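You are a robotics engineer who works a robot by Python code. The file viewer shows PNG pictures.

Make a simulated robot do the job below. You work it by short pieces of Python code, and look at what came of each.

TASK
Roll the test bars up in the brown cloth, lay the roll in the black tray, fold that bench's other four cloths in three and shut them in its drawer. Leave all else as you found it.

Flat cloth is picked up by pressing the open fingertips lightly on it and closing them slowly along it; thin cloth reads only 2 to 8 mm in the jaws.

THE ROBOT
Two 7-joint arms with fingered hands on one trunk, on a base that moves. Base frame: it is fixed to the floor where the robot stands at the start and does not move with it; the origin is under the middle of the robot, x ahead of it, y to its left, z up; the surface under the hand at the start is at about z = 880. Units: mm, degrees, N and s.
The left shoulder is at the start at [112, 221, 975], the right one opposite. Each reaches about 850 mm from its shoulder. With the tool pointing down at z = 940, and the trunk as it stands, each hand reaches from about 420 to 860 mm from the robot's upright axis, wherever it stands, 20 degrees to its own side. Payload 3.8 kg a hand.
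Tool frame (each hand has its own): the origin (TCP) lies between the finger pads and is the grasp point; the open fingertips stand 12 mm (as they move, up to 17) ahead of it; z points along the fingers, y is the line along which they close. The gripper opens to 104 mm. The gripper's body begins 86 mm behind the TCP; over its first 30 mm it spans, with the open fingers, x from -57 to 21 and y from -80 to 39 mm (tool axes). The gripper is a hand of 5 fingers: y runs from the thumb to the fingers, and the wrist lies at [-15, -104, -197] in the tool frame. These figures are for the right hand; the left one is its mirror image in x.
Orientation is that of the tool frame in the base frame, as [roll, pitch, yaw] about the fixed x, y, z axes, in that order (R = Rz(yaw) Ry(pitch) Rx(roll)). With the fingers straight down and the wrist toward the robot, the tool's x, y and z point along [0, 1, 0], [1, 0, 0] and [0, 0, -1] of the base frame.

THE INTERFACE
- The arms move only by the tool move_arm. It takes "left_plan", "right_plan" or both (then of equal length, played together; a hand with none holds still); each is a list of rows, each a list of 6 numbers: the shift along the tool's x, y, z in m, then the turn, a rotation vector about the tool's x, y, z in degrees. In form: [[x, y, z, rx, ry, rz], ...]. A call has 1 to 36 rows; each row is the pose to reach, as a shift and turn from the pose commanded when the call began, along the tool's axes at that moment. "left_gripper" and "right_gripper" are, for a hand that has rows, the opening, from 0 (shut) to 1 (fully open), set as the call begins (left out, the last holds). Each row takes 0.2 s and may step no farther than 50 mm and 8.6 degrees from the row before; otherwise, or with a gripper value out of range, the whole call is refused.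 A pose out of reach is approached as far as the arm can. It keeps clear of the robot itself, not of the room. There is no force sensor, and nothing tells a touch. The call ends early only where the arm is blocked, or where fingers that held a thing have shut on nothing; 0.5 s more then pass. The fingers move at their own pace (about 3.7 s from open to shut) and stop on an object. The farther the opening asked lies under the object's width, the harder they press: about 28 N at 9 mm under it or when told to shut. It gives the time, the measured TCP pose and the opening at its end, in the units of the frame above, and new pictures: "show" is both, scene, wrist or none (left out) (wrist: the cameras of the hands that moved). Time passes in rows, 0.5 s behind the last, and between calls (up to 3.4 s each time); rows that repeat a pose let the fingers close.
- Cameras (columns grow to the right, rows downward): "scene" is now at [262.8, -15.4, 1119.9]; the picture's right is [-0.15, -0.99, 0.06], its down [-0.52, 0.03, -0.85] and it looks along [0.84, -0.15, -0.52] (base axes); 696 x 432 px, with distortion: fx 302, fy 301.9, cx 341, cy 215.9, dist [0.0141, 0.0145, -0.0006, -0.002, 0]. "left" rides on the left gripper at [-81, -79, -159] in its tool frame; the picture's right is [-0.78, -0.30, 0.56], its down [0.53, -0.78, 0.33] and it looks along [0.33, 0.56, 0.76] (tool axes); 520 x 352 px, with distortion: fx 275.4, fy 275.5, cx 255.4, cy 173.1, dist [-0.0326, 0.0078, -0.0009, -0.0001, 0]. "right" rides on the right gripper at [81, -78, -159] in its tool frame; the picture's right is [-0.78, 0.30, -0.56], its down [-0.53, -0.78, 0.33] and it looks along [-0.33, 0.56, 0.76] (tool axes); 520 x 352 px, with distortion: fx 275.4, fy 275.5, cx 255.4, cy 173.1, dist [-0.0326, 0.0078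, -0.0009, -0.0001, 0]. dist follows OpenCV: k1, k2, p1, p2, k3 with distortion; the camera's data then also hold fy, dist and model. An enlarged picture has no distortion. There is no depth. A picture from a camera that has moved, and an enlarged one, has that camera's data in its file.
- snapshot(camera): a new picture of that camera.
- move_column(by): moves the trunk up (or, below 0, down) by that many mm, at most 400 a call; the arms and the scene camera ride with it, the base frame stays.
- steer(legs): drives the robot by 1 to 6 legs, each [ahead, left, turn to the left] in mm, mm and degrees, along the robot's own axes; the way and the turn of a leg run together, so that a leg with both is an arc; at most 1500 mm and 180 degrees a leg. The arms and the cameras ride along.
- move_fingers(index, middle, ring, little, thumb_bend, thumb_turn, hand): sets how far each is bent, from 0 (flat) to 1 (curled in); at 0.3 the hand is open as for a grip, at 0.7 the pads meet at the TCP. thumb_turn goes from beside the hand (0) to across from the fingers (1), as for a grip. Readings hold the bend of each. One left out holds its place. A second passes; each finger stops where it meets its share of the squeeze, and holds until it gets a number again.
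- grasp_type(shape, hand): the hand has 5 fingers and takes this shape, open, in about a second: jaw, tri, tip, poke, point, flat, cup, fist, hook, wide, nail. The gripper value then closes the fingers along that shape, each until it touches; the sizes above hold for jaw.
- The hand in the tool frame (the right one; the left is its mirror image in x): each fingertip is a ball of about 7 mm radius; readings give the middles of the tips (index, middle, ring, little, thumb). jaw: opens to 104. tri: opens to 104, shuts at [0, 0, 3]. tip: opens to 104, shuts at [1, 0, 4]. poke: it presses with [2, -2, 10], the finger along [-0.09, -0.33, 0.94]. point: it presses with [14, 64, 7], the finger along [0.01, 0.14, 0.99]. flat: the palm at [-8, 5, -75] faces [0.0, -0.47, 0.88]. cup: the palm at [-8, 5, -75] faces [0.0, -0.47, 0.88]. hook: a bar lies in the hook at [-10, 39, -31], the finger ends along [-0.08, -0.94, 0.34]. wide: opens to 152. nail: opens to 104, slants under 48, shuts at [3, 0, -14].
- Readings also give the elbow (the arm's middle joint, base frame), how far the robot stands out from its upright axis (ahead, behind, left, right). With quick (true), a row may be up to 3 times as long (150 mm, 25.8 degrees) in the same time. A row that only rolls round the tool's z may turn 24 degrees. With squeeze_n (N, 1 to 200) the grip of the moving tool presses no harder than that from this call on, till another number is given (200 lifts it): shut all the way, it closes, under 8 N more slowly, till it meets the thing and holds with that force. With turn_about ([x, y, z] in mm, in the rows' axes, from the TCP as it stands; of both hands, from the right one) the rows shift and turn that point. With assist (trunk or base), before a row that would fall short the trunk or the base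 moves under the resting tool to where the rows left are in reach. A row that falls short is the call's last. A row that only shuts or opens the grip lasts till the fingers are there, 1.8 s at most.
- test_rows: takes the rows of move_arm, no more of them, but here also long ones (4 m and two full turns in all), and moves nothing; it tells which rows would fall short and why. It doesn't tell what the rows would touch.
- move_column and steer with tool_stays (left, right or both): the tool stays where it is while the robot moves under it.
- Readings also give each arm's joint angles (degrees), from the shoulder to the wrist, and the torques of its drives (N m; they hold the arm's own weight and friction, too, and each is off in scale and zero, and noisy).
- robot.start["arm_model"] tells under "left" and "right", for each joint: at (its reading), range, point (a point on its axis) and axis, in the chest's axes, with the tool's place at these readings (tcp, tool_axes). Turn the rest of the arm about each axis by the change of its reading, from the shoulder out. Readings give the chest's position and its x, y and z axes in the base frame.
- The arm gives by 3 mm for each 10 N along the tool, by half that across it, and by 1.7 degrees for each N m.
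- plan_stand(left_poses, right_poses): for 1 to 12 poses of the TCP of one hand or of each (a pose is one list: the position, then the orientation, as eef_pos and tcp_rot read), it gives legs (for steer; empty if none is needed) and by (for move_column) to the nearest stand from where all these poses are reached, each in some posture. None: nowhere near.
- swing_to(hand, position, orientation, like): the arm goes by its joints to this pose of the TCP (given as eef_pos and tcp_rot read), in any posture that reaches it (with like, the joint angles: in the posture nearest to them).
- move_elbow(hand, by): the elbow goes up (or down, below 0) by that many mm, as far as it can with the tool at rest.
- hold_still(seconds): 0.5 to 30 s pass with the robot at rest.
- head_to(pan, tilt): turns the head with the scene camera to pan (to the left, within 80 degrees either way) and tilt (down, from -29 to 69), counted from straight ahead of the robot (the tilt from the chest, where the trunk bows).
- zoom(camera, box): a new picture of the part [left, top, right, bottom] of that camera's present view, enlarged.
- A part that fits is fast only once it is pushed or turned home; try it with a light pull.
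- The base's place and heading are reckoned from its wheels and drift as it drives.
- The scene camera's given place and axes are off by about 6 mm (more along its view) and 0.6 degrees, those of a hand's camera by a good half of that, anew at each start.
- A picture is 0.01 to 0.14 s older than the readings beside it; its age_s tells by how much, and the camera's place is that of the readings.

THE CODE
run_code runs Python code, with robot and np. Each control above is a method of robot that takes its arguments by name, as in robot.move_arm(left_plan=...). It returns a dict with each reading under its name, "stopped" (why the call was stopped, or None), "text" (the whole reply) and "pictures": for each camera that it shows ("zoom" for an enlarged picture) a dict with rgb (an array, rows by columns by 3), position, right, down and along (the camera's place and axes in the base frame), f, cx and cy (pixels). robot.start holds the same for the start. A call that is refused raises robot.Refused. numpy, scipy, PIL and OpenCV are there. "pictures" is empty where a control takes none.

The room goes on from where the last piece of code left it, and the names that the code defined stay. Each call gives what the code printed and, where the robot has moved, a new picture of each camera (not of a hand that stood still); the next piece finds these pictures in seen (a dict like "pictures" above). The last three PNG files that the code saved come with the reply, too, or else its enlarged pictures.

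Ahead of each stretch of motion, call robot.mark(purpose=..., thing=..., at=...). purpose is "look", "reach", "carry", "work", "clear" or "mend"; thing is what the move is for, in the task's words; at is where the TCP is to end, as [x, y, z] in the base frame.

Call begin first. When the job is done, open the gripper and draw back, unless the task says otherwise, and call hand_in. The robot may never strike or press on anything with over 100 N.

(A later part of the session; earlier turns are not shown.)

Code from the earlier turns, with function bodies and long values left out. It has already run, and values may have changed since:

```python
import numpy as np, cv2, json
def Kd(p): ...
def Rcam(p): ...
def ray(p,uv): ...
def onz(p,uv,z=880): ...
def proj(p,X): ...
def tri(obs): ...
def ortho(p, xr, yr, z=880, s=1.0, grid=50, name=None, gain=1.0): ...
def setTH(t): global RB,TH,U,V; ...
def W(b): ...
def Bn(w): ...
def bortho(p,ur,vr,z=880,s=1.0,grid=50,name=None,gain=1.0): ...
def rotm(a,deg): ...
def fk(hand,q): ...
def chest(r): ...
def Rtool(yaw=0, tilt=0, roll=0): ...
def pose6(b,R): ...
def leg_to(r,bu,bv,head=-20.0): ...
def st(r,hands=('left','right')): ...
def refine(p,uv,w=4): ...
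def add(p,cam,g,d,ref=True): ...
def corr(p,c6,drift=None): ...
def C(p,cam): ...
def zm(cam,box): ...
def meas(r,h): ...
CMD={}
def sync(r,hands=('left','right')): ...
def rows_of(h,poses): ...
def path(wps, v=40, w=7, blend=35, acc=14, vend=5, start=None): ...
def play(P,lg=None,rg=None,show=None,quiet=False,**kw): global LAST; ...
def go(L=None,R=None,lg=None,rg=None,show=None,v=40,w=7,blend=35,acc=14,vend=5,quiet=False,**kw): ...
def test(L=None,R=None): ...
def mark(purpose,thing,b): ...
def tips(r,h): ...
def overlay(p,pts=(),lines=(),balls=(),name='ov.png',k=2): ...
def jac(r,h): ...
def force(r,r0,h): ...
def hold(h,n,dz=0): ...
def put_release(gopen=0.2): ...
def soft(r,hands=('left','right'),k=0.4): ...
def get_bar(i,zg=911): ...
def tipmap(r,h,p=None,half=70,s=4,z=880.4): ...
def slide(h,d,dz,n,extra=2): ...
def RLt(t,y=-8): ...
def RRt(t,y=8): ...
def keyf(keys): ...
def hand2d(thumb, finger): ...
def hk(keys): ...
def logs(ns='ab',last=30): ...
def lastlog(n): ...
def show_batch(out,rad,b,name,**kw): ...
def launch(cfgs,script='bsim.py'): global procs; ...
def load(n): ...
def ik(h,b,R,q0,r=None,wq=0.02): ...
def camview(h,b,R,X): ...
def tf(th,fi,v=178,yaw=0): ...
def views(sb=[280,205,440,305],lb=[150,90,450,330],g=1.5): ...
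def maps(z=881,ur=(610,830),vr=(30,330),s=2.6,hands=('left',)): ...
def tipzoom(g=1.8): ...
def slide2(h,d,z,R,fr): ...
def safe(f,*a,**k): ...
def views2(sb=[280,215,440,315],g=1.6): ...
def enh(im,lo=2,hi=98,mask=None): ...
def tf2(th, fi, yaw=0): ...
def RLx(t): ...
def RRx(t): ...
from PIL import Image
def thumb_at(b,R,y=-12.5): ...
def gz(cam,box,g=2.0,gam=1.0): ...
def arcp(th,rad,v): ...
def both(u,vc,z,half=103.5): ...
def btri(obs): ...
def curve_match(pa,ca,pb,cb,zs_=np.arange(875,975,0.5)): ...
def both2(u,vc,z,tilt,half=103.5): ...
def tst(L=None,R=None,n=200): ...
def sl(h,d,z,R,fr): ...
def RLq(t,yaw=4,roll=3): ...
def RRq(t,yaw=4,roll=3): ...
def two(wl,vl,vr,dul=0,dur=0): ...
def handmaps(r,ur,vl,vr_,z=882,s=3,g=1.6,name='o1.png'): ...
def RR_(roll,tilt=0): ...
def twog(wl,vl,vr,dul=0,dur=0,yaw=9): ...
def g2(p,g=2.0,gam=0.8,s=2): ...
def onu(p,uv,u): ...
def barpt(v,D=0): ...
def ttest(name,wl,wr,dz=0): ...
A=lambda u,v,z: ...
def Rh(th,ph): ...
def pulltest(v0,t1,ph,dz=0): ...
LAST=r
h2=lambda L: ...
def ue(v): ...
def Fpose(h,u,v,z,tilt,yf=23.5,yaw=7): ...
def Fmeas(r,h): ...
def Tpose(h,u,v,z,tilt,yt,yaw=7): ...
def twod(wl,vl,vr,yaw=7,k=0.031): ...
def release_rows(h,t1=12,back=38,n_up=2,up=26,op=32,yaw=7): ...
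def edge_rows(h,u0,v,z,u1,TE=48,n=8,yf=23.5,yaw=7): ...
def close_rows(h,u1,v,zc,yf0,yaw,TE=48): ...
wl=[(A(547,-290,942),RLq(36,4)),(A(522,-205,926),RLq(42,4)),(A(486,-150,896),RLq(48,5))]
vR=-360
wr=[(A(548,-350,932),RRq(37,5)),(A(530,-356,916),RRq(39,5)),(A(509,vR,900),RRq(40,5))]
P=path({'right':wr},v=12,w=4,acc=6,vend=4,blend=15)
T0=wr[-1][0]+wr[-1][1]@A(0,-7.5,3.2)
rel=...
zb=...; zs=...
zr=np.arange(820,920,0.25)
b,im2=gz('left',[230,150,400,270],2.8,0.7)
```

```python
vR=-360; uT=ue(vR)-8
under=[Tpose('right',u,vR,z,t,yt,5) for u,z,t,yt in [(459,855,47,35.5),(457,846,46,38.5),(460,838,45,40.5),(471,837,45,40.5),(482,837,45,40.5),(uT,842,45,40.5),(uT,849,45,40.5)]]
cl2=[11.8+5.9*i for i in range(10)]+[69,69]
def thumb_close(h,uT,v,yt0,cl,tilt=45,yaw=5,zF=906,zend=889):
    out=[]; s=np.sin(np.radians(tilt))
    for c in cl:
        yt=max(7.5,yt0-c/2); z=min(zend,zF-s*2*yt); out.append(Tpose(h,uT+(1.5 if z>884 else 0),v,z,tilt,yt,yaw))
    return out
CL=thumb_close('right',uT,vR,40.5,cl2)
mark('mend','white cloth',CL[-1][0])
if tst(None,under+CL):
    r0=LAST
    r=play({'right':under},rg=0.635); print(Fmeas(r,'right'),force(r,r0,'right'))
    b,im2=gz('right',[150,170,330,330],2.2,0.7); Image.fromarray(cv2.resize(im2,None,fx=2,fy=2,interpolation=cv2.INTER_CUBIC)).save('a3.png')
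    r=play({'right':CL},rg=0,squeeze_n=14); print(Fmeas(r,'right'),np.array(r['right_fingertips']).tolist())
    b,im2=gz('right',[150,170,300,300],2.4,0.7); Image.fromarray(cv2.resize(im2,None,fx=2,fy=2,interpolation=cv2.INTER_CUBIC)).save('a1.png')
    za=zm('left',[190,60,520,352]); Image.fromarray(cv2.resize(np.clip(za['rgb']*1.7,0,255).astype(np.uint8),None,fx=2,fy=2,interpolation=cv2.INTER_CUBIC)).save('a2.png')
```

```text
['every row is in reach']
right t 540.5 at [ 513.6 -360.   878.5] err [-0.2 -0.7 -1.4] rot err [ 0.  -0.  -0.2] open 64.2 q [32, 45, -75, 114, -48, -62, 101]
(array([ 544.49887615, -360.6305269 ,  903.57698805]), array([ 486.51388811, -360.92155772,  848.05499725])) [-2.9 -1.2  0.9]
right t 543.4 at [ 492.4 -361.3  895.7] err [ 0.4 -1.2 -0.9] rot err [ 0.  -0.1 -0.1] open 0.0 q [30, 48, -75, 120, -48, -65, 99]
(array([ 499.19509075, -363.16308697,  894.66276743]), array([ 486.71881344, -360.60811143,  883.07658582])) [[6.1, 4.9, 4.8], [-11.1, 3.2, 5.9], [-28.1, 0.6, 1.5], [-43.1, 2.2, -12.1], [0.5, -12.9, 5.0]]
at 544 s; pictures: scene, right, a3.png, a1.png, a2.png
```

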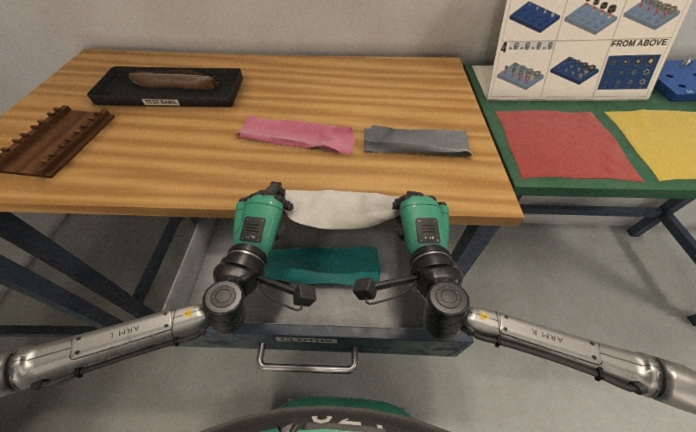

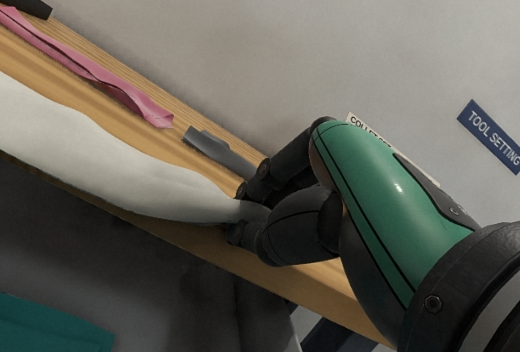

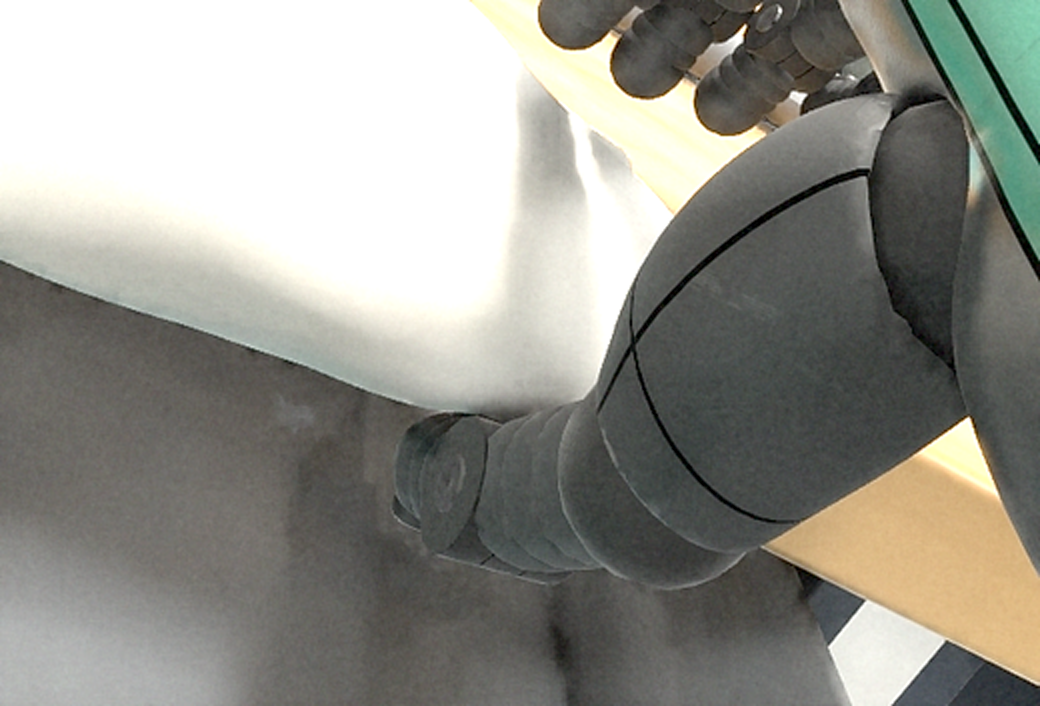

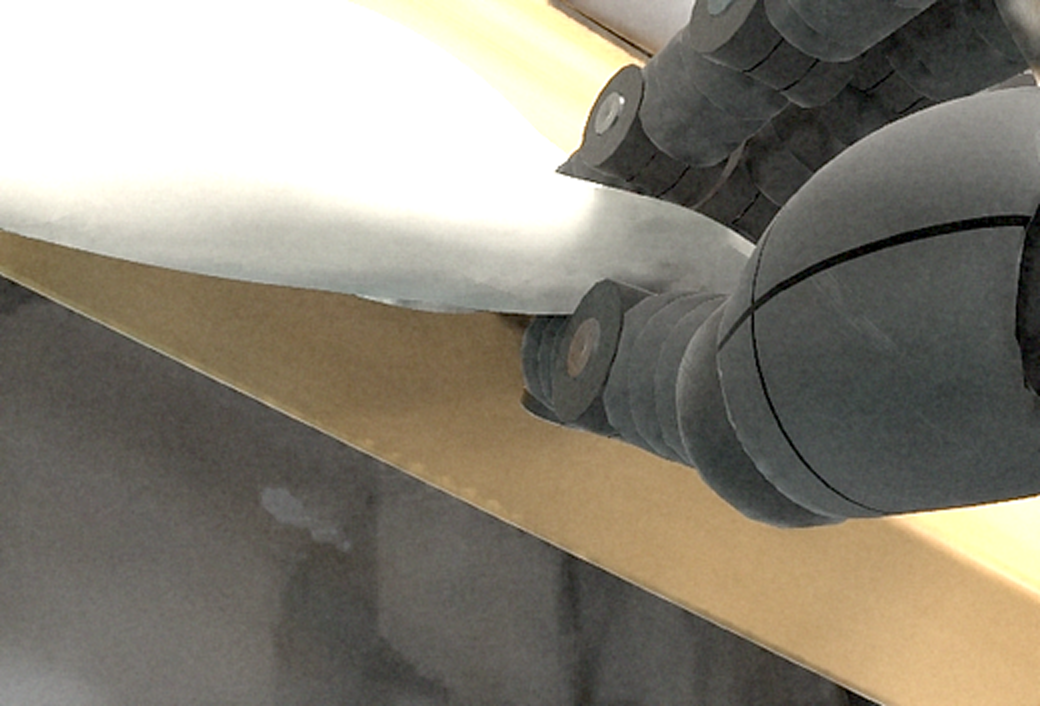

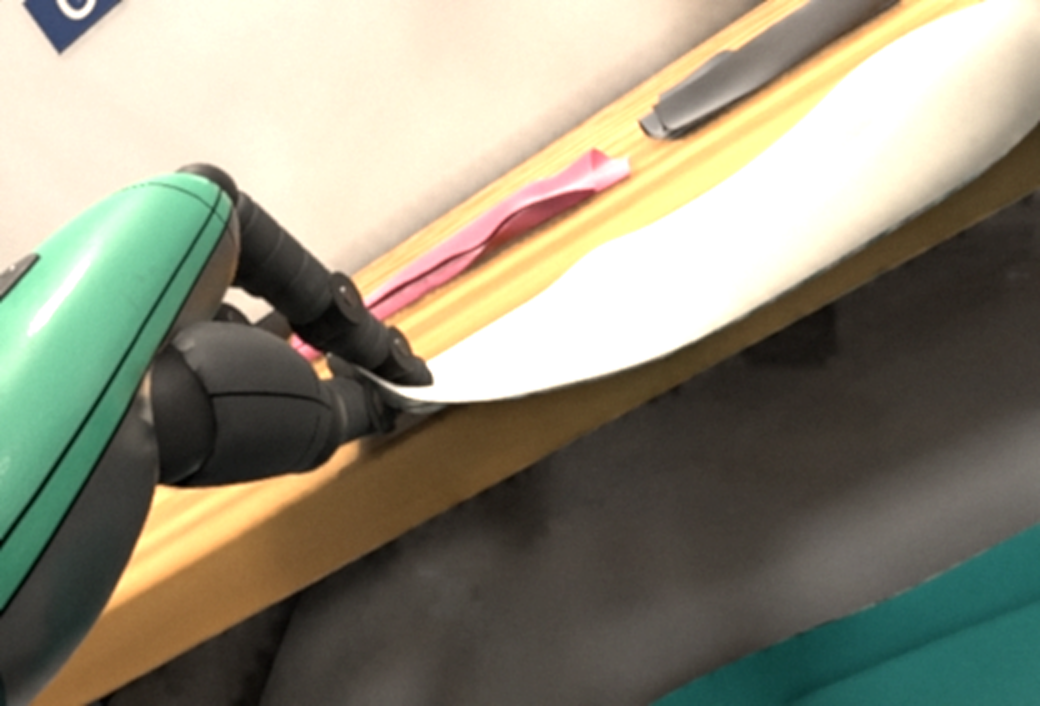

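```python
mark('carry','white cloth',A(425,-99,797))
pl_,pr_=CMD['left'][0],CMD['right'][0]
PL=[(pl_+A(du,dv,dz),RLq(t,5)) for du,dv,dz,t in [(-1,0,6,47),(-3,1,16,46),(-6,4,28,44),(-10,9,38,42)]]
PR=[(pr_+A(du,dv,dz),RRq(t,5)) for du,dv,dz,t in [(-1,0,6,45),(-3,1,16,44),(-6,5,28,43),(-10,10,38,42)]]
if tst(PL,PR):
    r=safe(play,{'left':PL,'right':PR})
    for h in ('left','right'): print(np.array(r[h+'_fingertips'])[[0,1,4]].tolist())
    za=zm('left',[190,60,520,352]); zb=zm('right',[0,60,330,352]); Image.fromarray(np.clip(np.hstack([za['rgb'],zb['rgb']])*1.6,0,255).astype(np.uint8)).save('a1.png')
    zs,im=gz('scene',[250,140,450,250],1.15,0.9); Image.fromarray(cv2.resize(im,None,fx=1.6,fy=1.6,interpolation=cv2.INTER_CUBIC)).save('a2.png')
```

```text
['every row is in reach']
left t 545.3 at [ 475.1 -140.9  932.8] err [-0.9  0.1 -1.2] rot err [ 0.4 -0.   0.4] open 0.0 q [21, 59, -62, 132, -40, -60, 93]
right t 545.3 at [ 481.8 -351.3  933.2] err [-0.2 -1.2 -1.4] rot err [ 0.  -0.2 -0.3] open 0.0 q [33, 49, -74, 128, -39, -69, 91]
[[-6.5, 4.2, 3.8], [11.3, 16.8, 3.6], [9.9, 0.6, 2.3]]
[[8.3, 5.4, 4.5], [-10.6, 4.3, 5.7], [1.1, -9.2, 4.0]]
at 545 s; pictures: scene, right, left, a1.png, a2.png
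```

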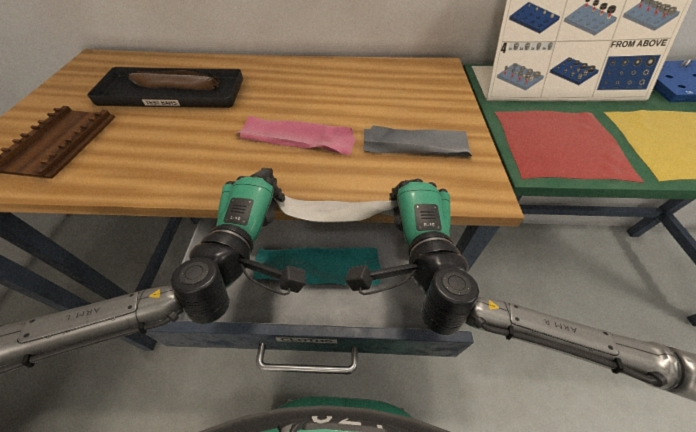

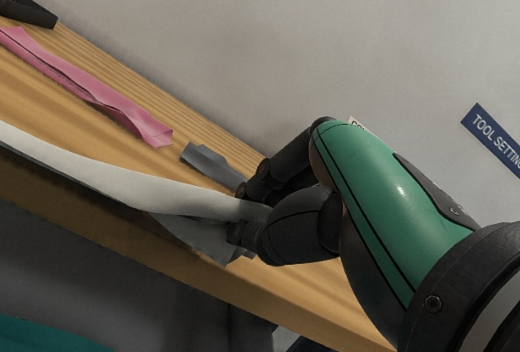

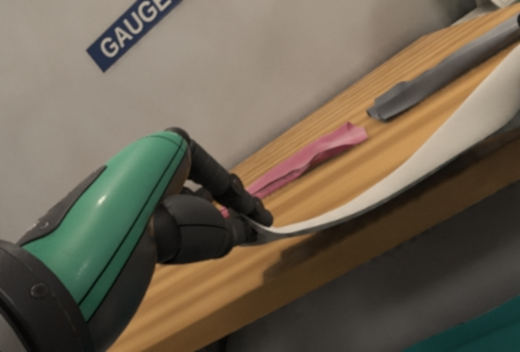

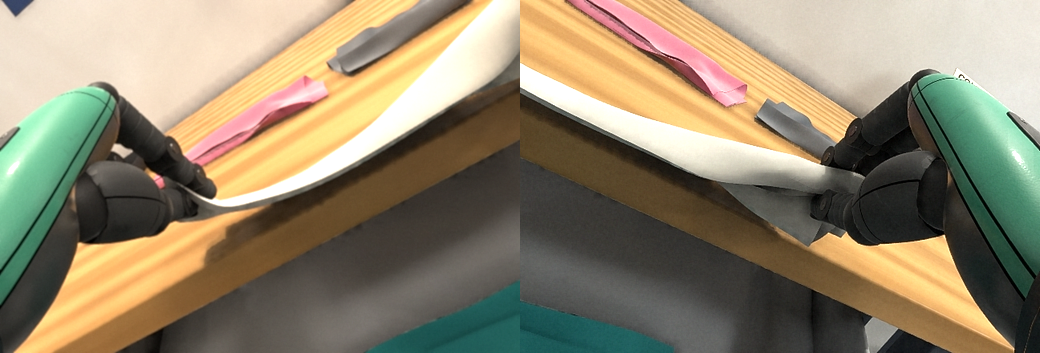

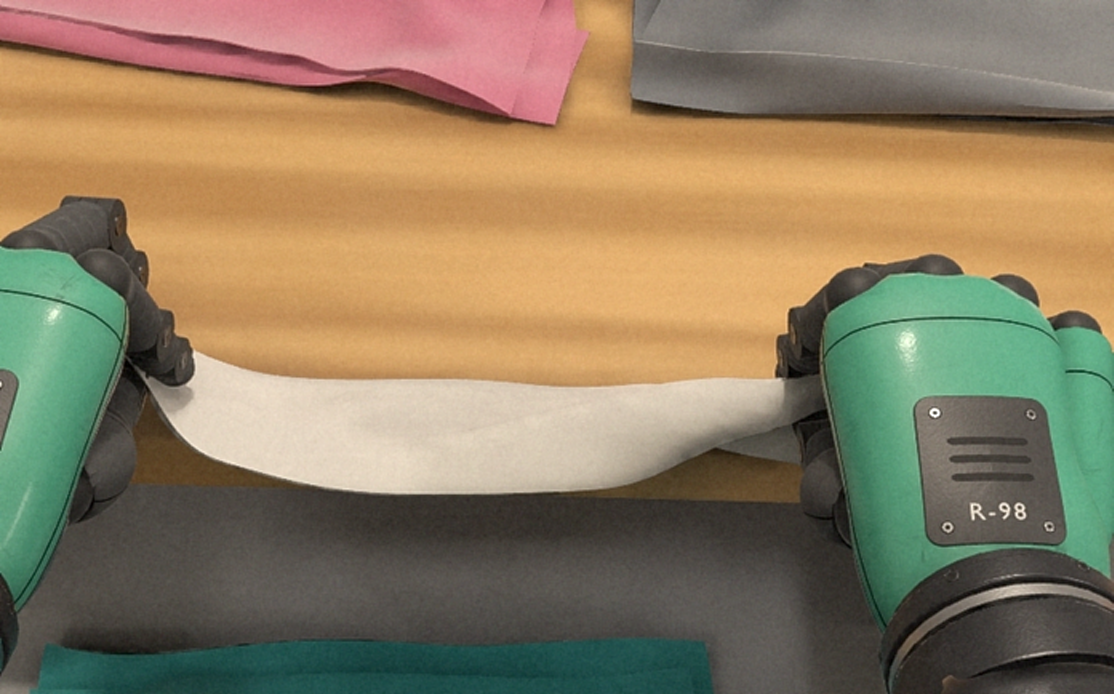

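```python
b,im2=gz('right',[120,170,280,290],3.2,0.7); Image.fromarray(cv2.resize(im2,None,fx=2,fy=2,interpolation=cv2.INTER_CUBIC)).save('a1.png')
c,im2=gz('right',[0,110,160,230],3.2,0.7); Image.fromarray(cv2.resize(im2,None,fx=2,fy=2,interpolation=cv2.INTER_CUBIC)).save('a2.png')
d,im2=gz('left',[360,80,520,220],2.6,0.7); Image.fromarray(cv2.resize(im2,None,fx=2,fy=2,interpolation=cv2.INTER_CUBIC)).save('a3.png')
```

```text
at 545 s; pictures: a1.png, a2.png, a3.png
```

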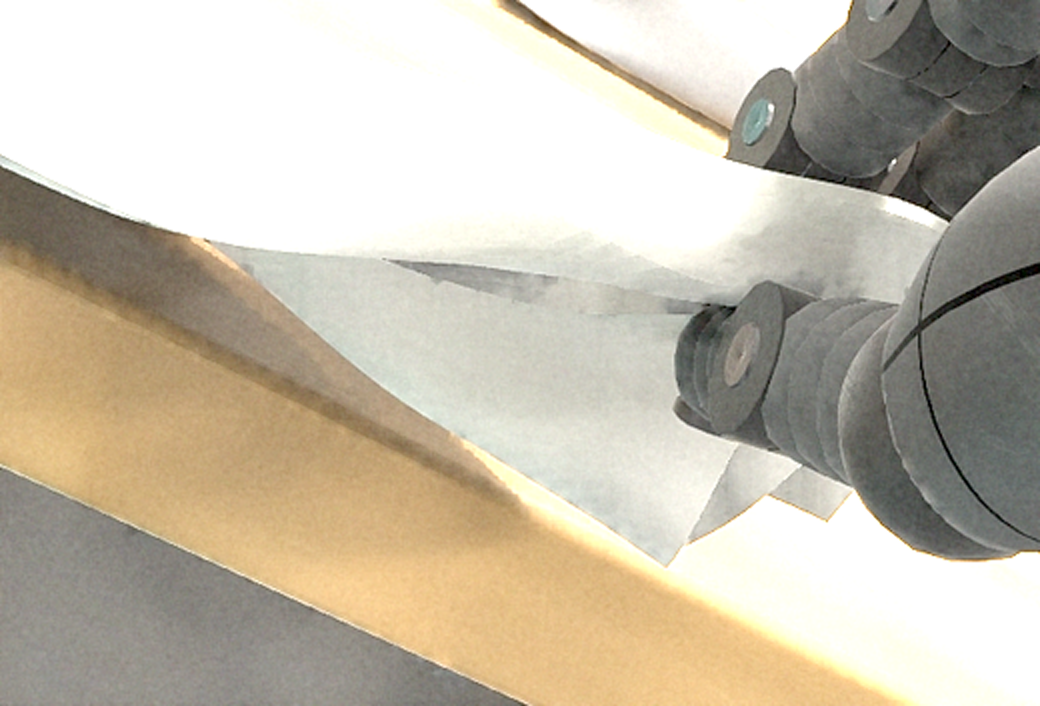

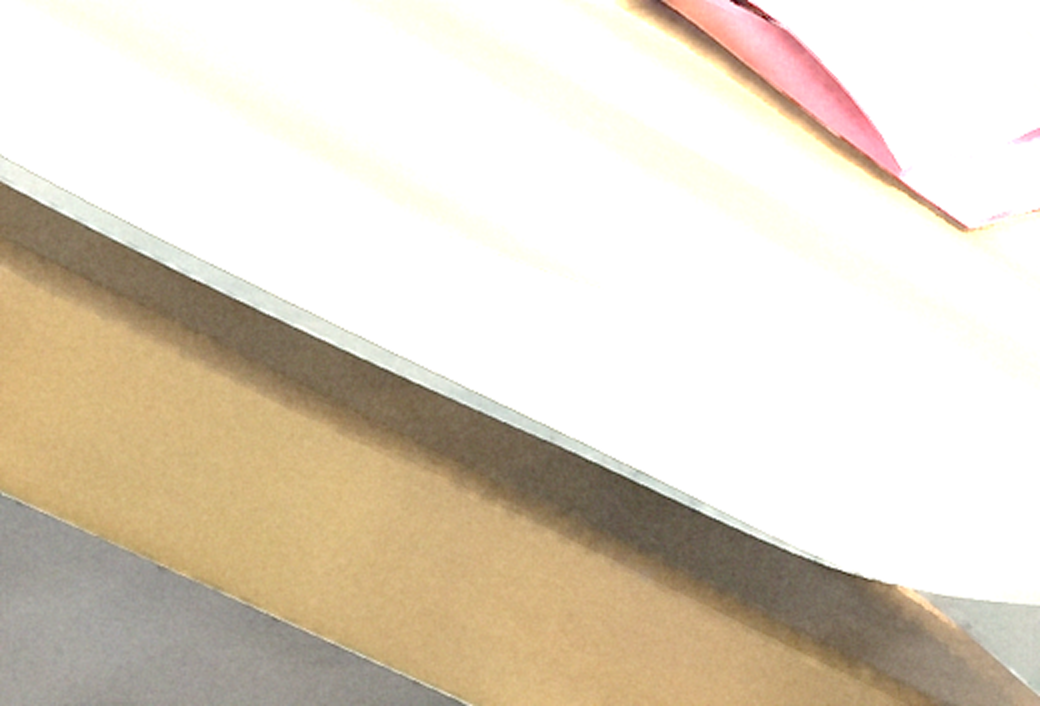

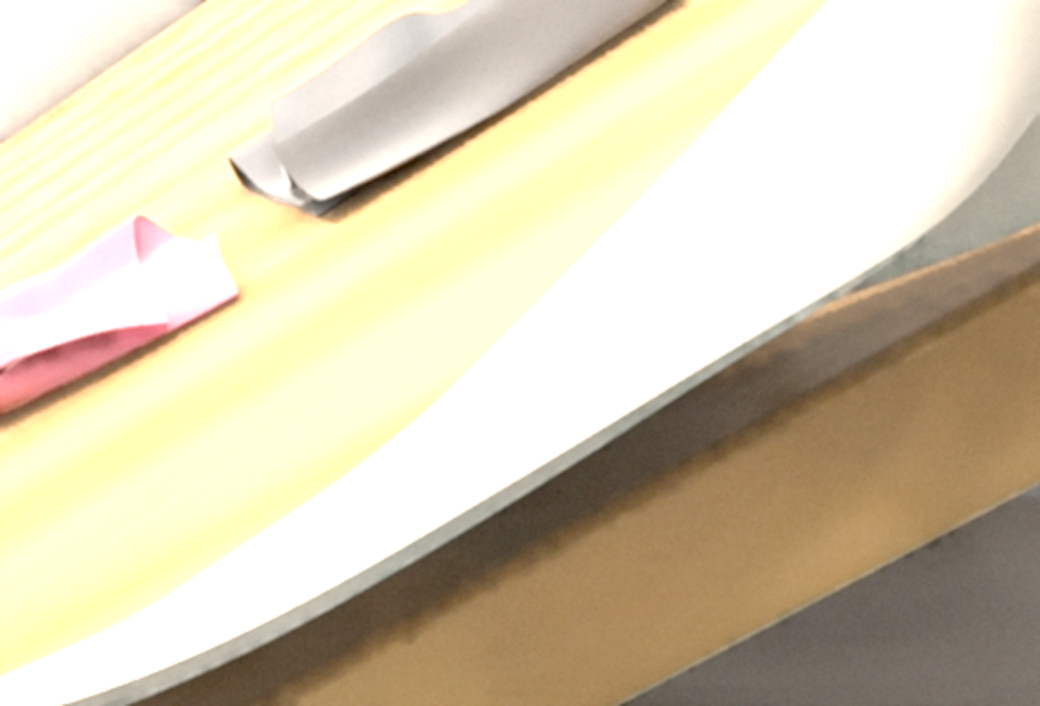

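```python
sp=CMD['left'][0][1]-CMD['right'][0][1]; vl,vr=-200+sp/2,-200-sp/2; print(sp)
wl,wr=twod([(453,900,39),(454,843,38)],vl,vr,5)
wl=[(A(457,-112,934),RLq(40,5))]+wl; wr=[(A(463,-112-sp,934),RRq(40,5))]+wr
P=path({'left':wl,'right':wr},v=24,acc=9,vend=8,blend=25)
wl2,wr2=twod([(443,820,31),(427,801,22)],vl,vr,5)
P2=path({'left':wl2,'right':wr2},v=10,w=4,acc=10,vend=4,blend=15,start={h:P[h][-1] for h in P})
if tst(P['left']+P2['left'],P['right']+P2['right'],300):
    r=safe(play,P)
    for h in ('left','right'): print(np.array(r[h+'_fingertips'])[[0,1,4]].tolist())
    za=zm('left',[190,60,520,352]); zb=zm('right',[0,60,330,352]); Image.fromarray(np.clip(np.hstack([za['rgb'],zb['rgb']])*2,0,255).astype(np.uint8)).save('a1.png')
    zs,im=gz('scene',[220,190,420,330],1.5,0.9); Image.fromarray(cv2.resize(im,None,fx=1.6,fy=1.6,interpolation=cv2.INTER_CUBIC)).save('a2.png')
```

```text
209.12946707190093
    ['every row is in reach']
left t 547.9 at [450.6 -95.2 842.1] err [ 0.   0.2 -0.9] rot err [0.  0.2 0.2] open 0.0 q [13, 63, -63, 123, -51, -52, 108]
right t 547.9 at [ 457.5 -305.5  842. ] err [ 0.3 -0.9 -1. ] rot err [ 0.  -0.3 -0.4] open 0.0 q [28, 37, -79, 114, -46, -70, 96]
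[[-6.5, 4.2, 3.8], [11.3, 16.8, 3.6], [9.9, 0.6, 2.3]]
[[8.3, 5.4, 4.5], [-10.6, 4.3, 5.7], [1.1, -9.2, 4.0]]
at 548 s; pictures: scene, right, left, a1.png, a2.png
```

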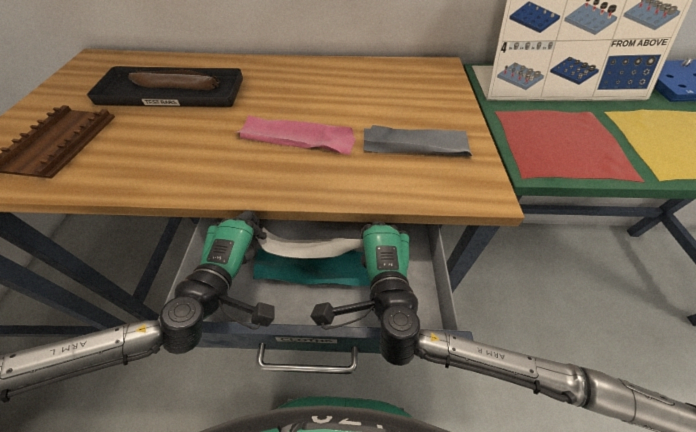

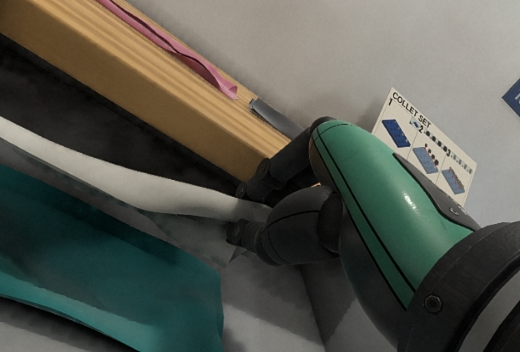

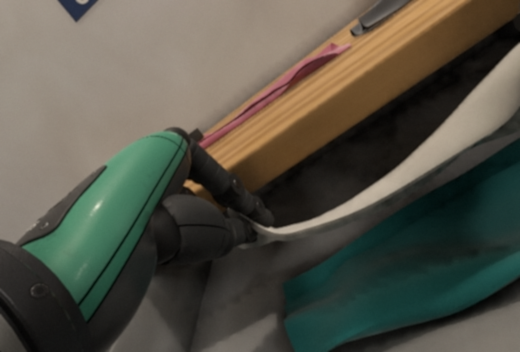

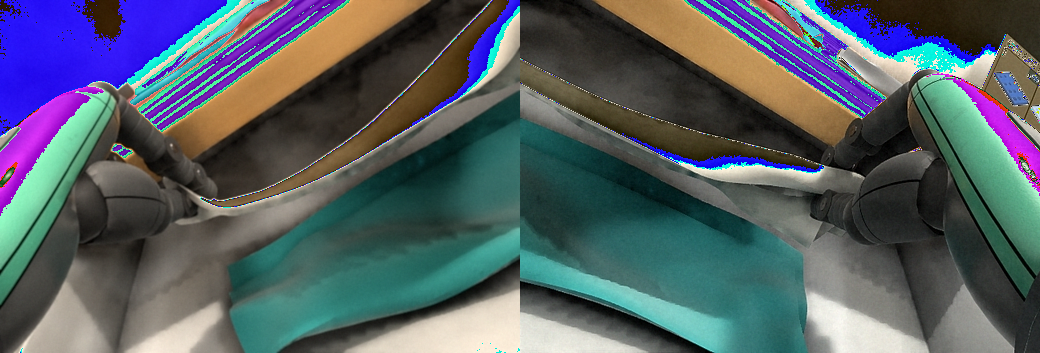

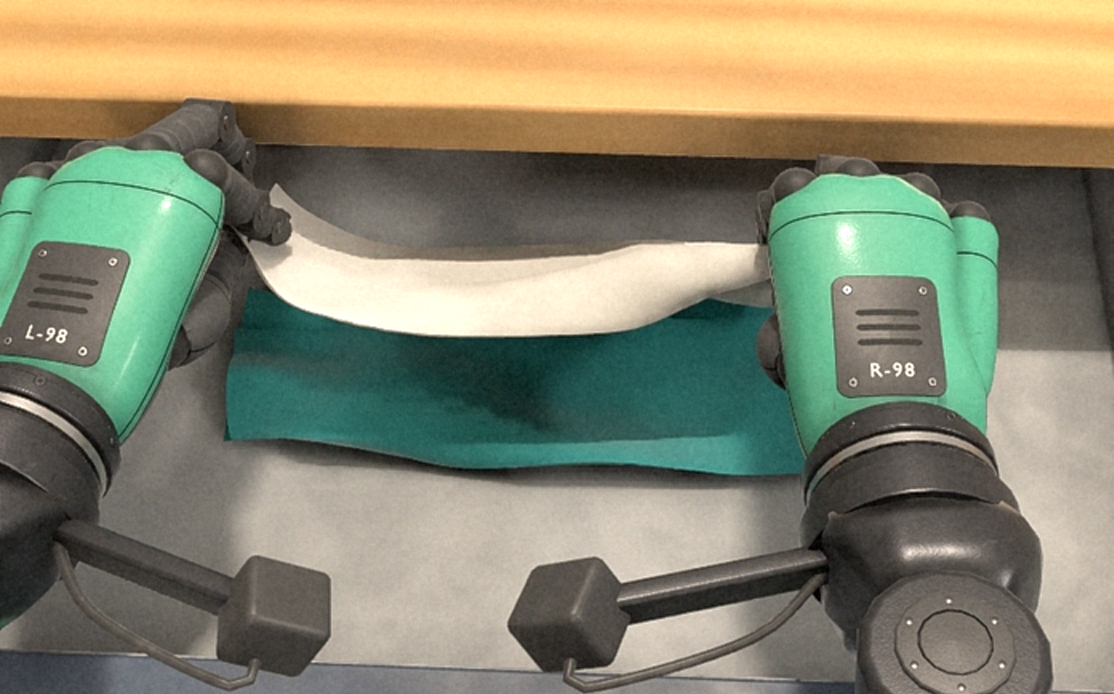

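```python
def duo(g=2.0,name='a1.png'):
    za=zm('left',[190,60,520,352]); zb=zm('right',[0,60,330,352])
    Image.fromarray((np.clip(np.hstack([za['rgb'],zb['rgb']]).astype(float)*g/255,0,1)**0.85*255).astype(np.uint8)).save(name); return za,zb
def scz(box,g=1.5,name='a2.png'):
    zs,im=gz('scene',box,g,0.9); Image.fromarray(cv2.resize(im,None,fx=1.6,fy=1.6,interpolation=cv2.INTER_CUBIC)).save(name); return zs
wl2,wr2=twod([(453,826,36),(441,811,29),(426,800,22)],vl,vr,5)
P2=path({'left':wl2,'right':wr2},v=10,w=4,acc=7,vend=4,blend=8)
if tst(P2['left'],P2['right'],300):
    r=safe(play,P2)
    duo(1.7); scz([220,200,420,340])
```

```text
['every row is in reach']
left t 549.8 at [422.5 -95.7 799.7] err [-0.1 -0.2 -0.3] rot err [-0.  -0.   0.3] open 0.0 q [17, 64, -66, 124, -29, -50, 96]
right t 549.8 at [ 429.3 -305.4  799.1] err [ 0.2 -0.8 -0.9] rot err [ 0.1  0.  -0.2] open 0.0 q [28, 38, -78, 115, -28, -69, 88]
at 550 s; pictures: scene, right, left, a1.png, a2.png
```

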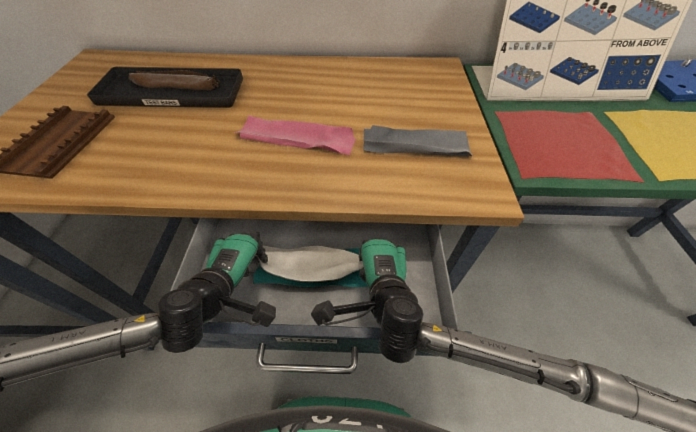

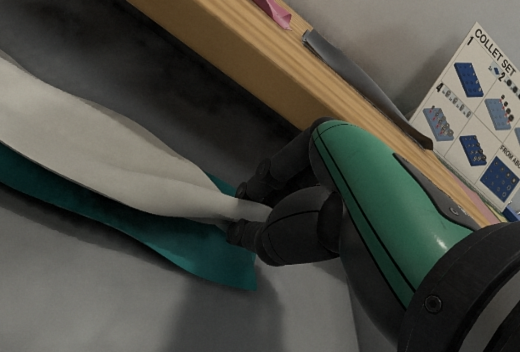

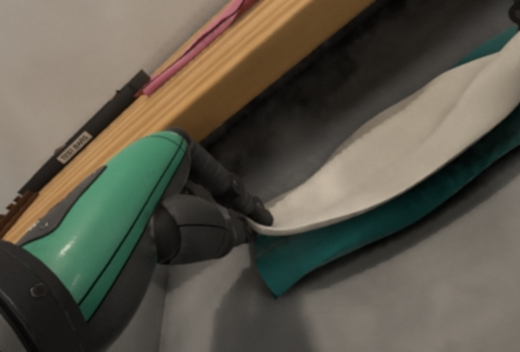

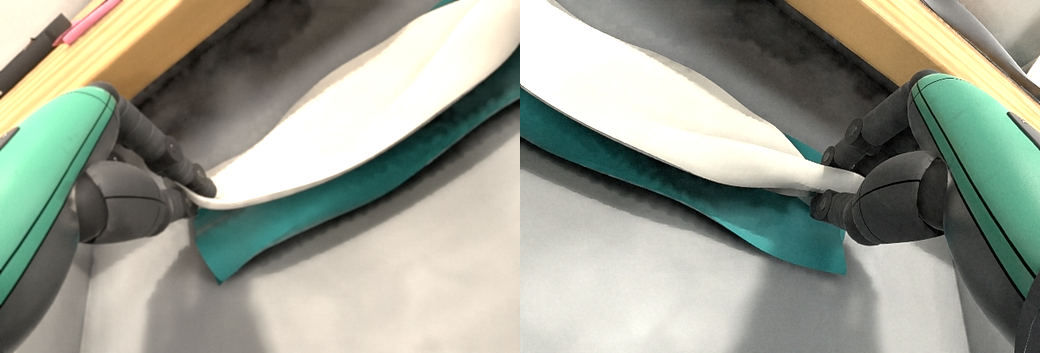

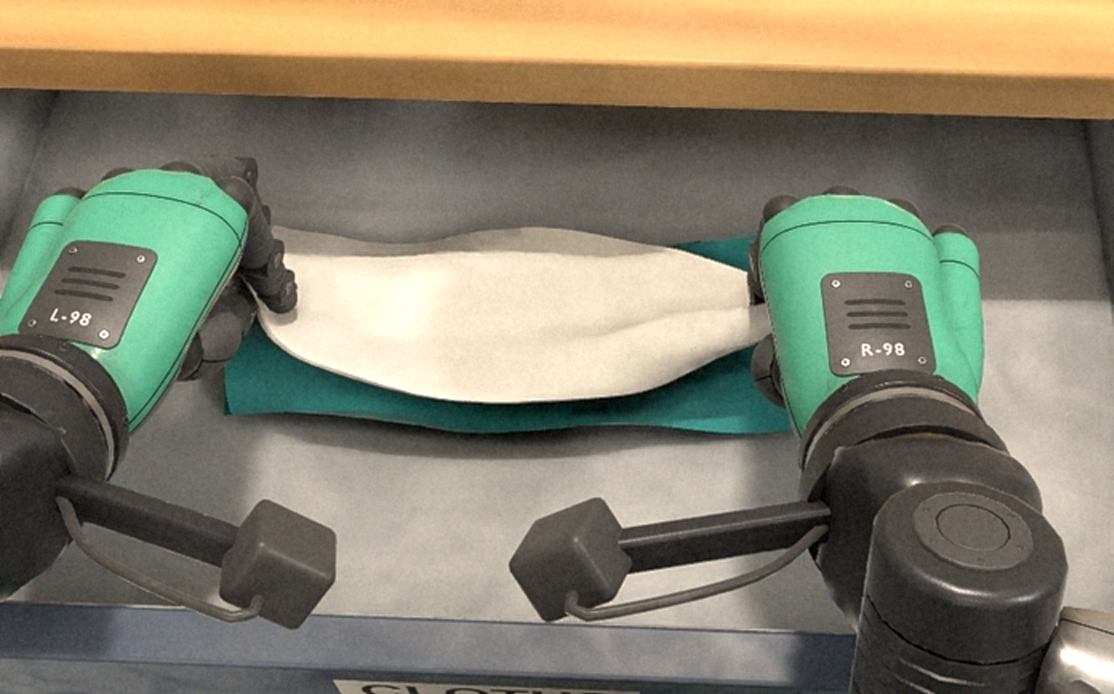

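```python
mark('clear','white cloth',A(398,-97,830))
dn={'left':A(-3,1,-3),'right':A(-6,-1,-8)}
pre={h:[(CMD[h][0]+dn[h]*f,CMD[h][1]) for f in (0.5,1)] for h in dn}
r=play(pre,quiet=True)
PL,PR=release_rows('left',back=40,yaw=5),release_rows('right',back=40,yaw=5)
print([p.round().tolist() for p,R in PR])
if tst(PL,PR,300):
    r=play({'left':PL,'right':PR},lg=0.31,rg=0.31)
    duo(1.7); scz([220,200,420,340])
    handmaps(r,(360,520),(-220,-50),(-360,-190),z=776,s=4,g=1.6,name='a3.png')
```

```text
[[417.0, -305.0, 793.0], [413.0, -305.0, 794.0], [408.0, -305.0, 794.0], [404.0, -305.0, 795.0], [399.0, -304.0, 795.0], [400.0, -304.0, 794.0], [399.0, -304.0, 803.0], [397.0, -304.0, 820.0]]
    ['every row is in reach']
left t 552.8 at [393.  -96.3 825.2] err [-0.1 -0.5 -0. ] rot err [0.2 0.2 0.2] open 33.8 q [21, 70, -65, 133, -8, -55, 84]
right t 552.8 at [ 396.5 -305.   819.2] err [-0.1 -0.7 -1. ] rot err [0.1 0.1 0.1] open 34.1 q [30, 39, -76, 124, -13, -76, 80]
at 553 s; pictures: scene, right, left, a1.png, a2.png, a3.png
```

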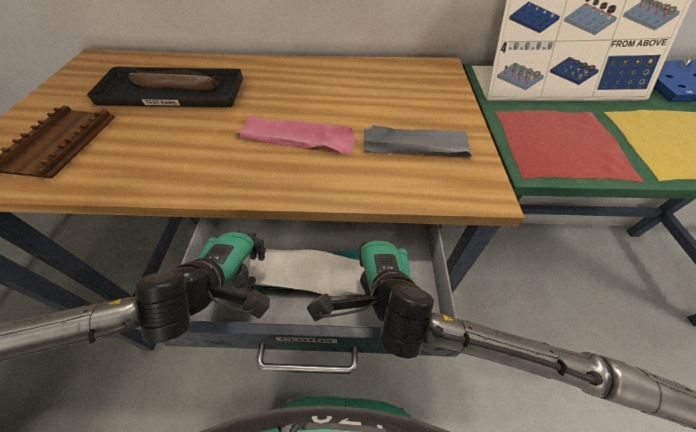

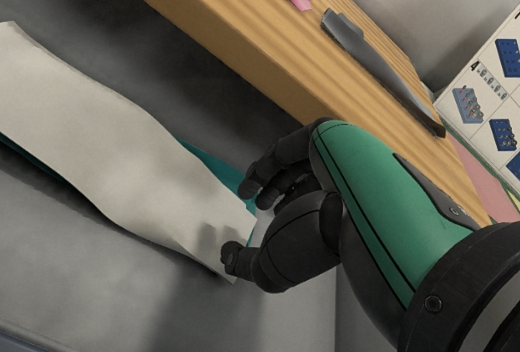

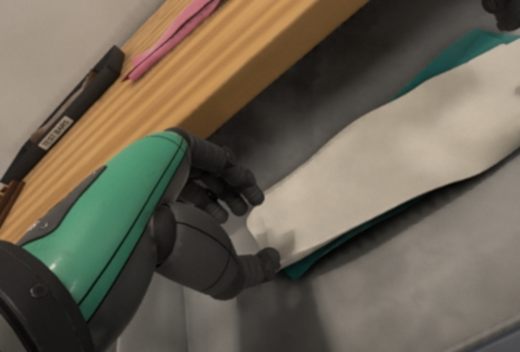

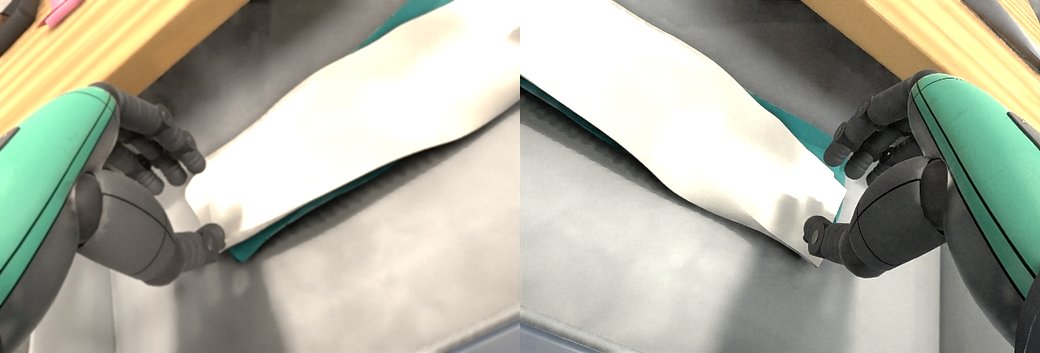

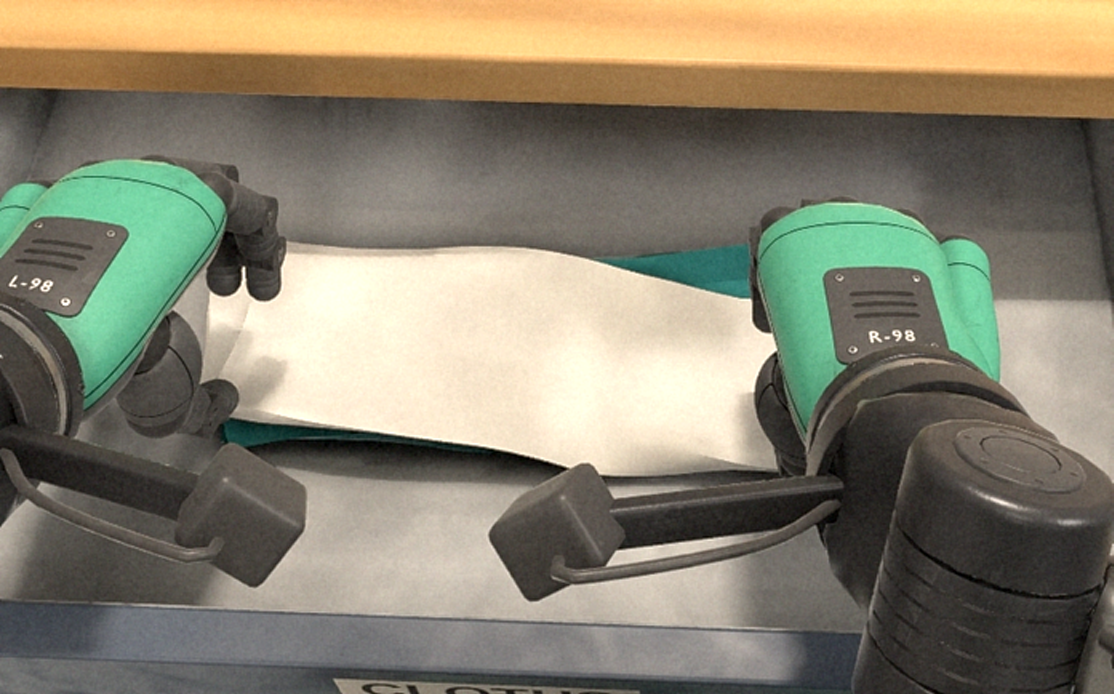

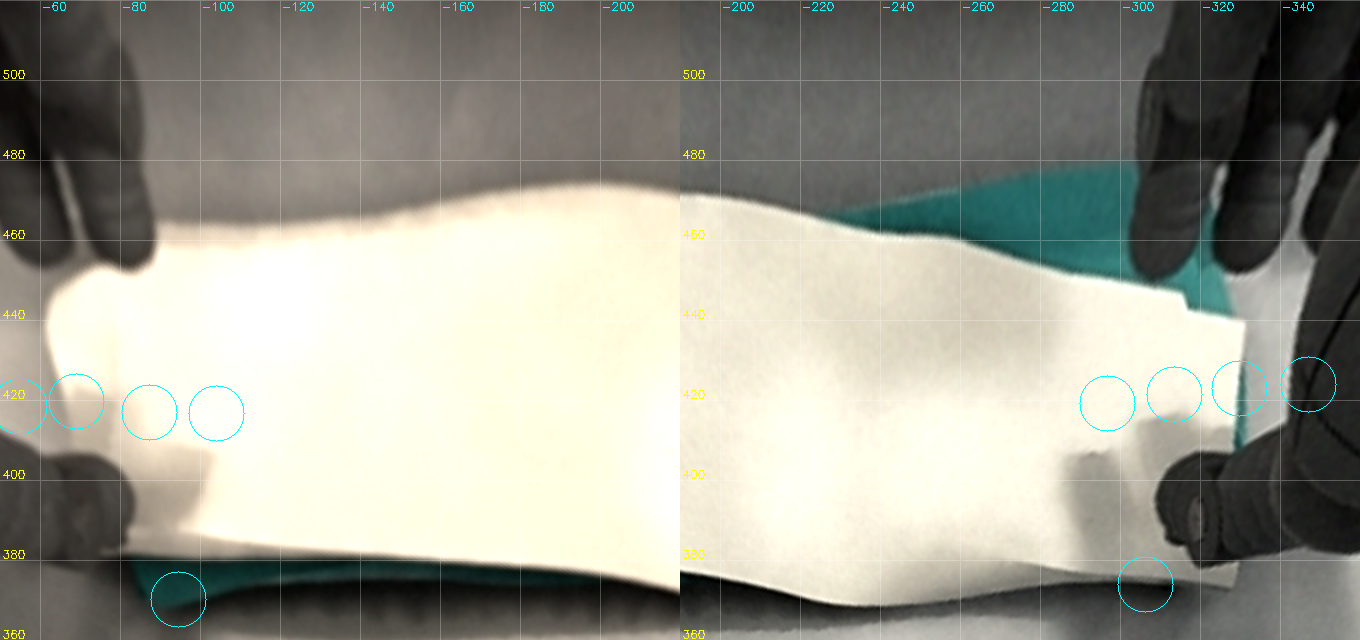

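```python
YF=34.5
mark('reach','pink cloth',Fpose('left',732,-12,893,1,YF,12)[0])
wl=[(A(405,-90,935),RLq(3,5)),(A(520,-55,950),RLq(1,7)),Fpose('left',722,-12,938,1,YF,12)]
wr=[(A(408,-302,935),RRq(3,5)),(A(510,-268,950),RRq(1,2)),Fpose('right',692,-222,938,1,YF,-4)]
P=path({'left':wl,'right':wr},blend=[45,45])
if tst(P['left'],P['right'],300):
    k=4
    r=play({h:P[h][:k] for h in P},quiet=True)
    r=play({h:P[h][k:] for h in P},lg=0.52,rg=0.52)
    handmaps(r,(630,810),(-110,40),(-300,-150),z=884,s=4.2,g=1.3,name='a1.png')
    a,im=gz('scene',[220,200,420,340],1.5,0.9); Image.fromarray(bortho(a,(280,530),(-400,0),z=776,s=3,grid=20,gain=1.6)).save('a2.png')
```

```text
['every row is in reach']
left t 556.6 at [687.5  -7.4 941.5] err [-0.2 -0.3  0.2] rot err [-0.  -0.2  0.4] open 52.4 q [64, 41, -54, 68, 61, -57, 8]
right t 556.6 at [ 658.5 -218.8  940.9] err [ 0.8 -1.5 -0.4] rot err [ 0.1 -0.2  0.1] open 53.0 q [65, 0, -58, 62, 20, -75, 56]
at 557 s; pictures: scene, right, left, a1.png, a2.png
```

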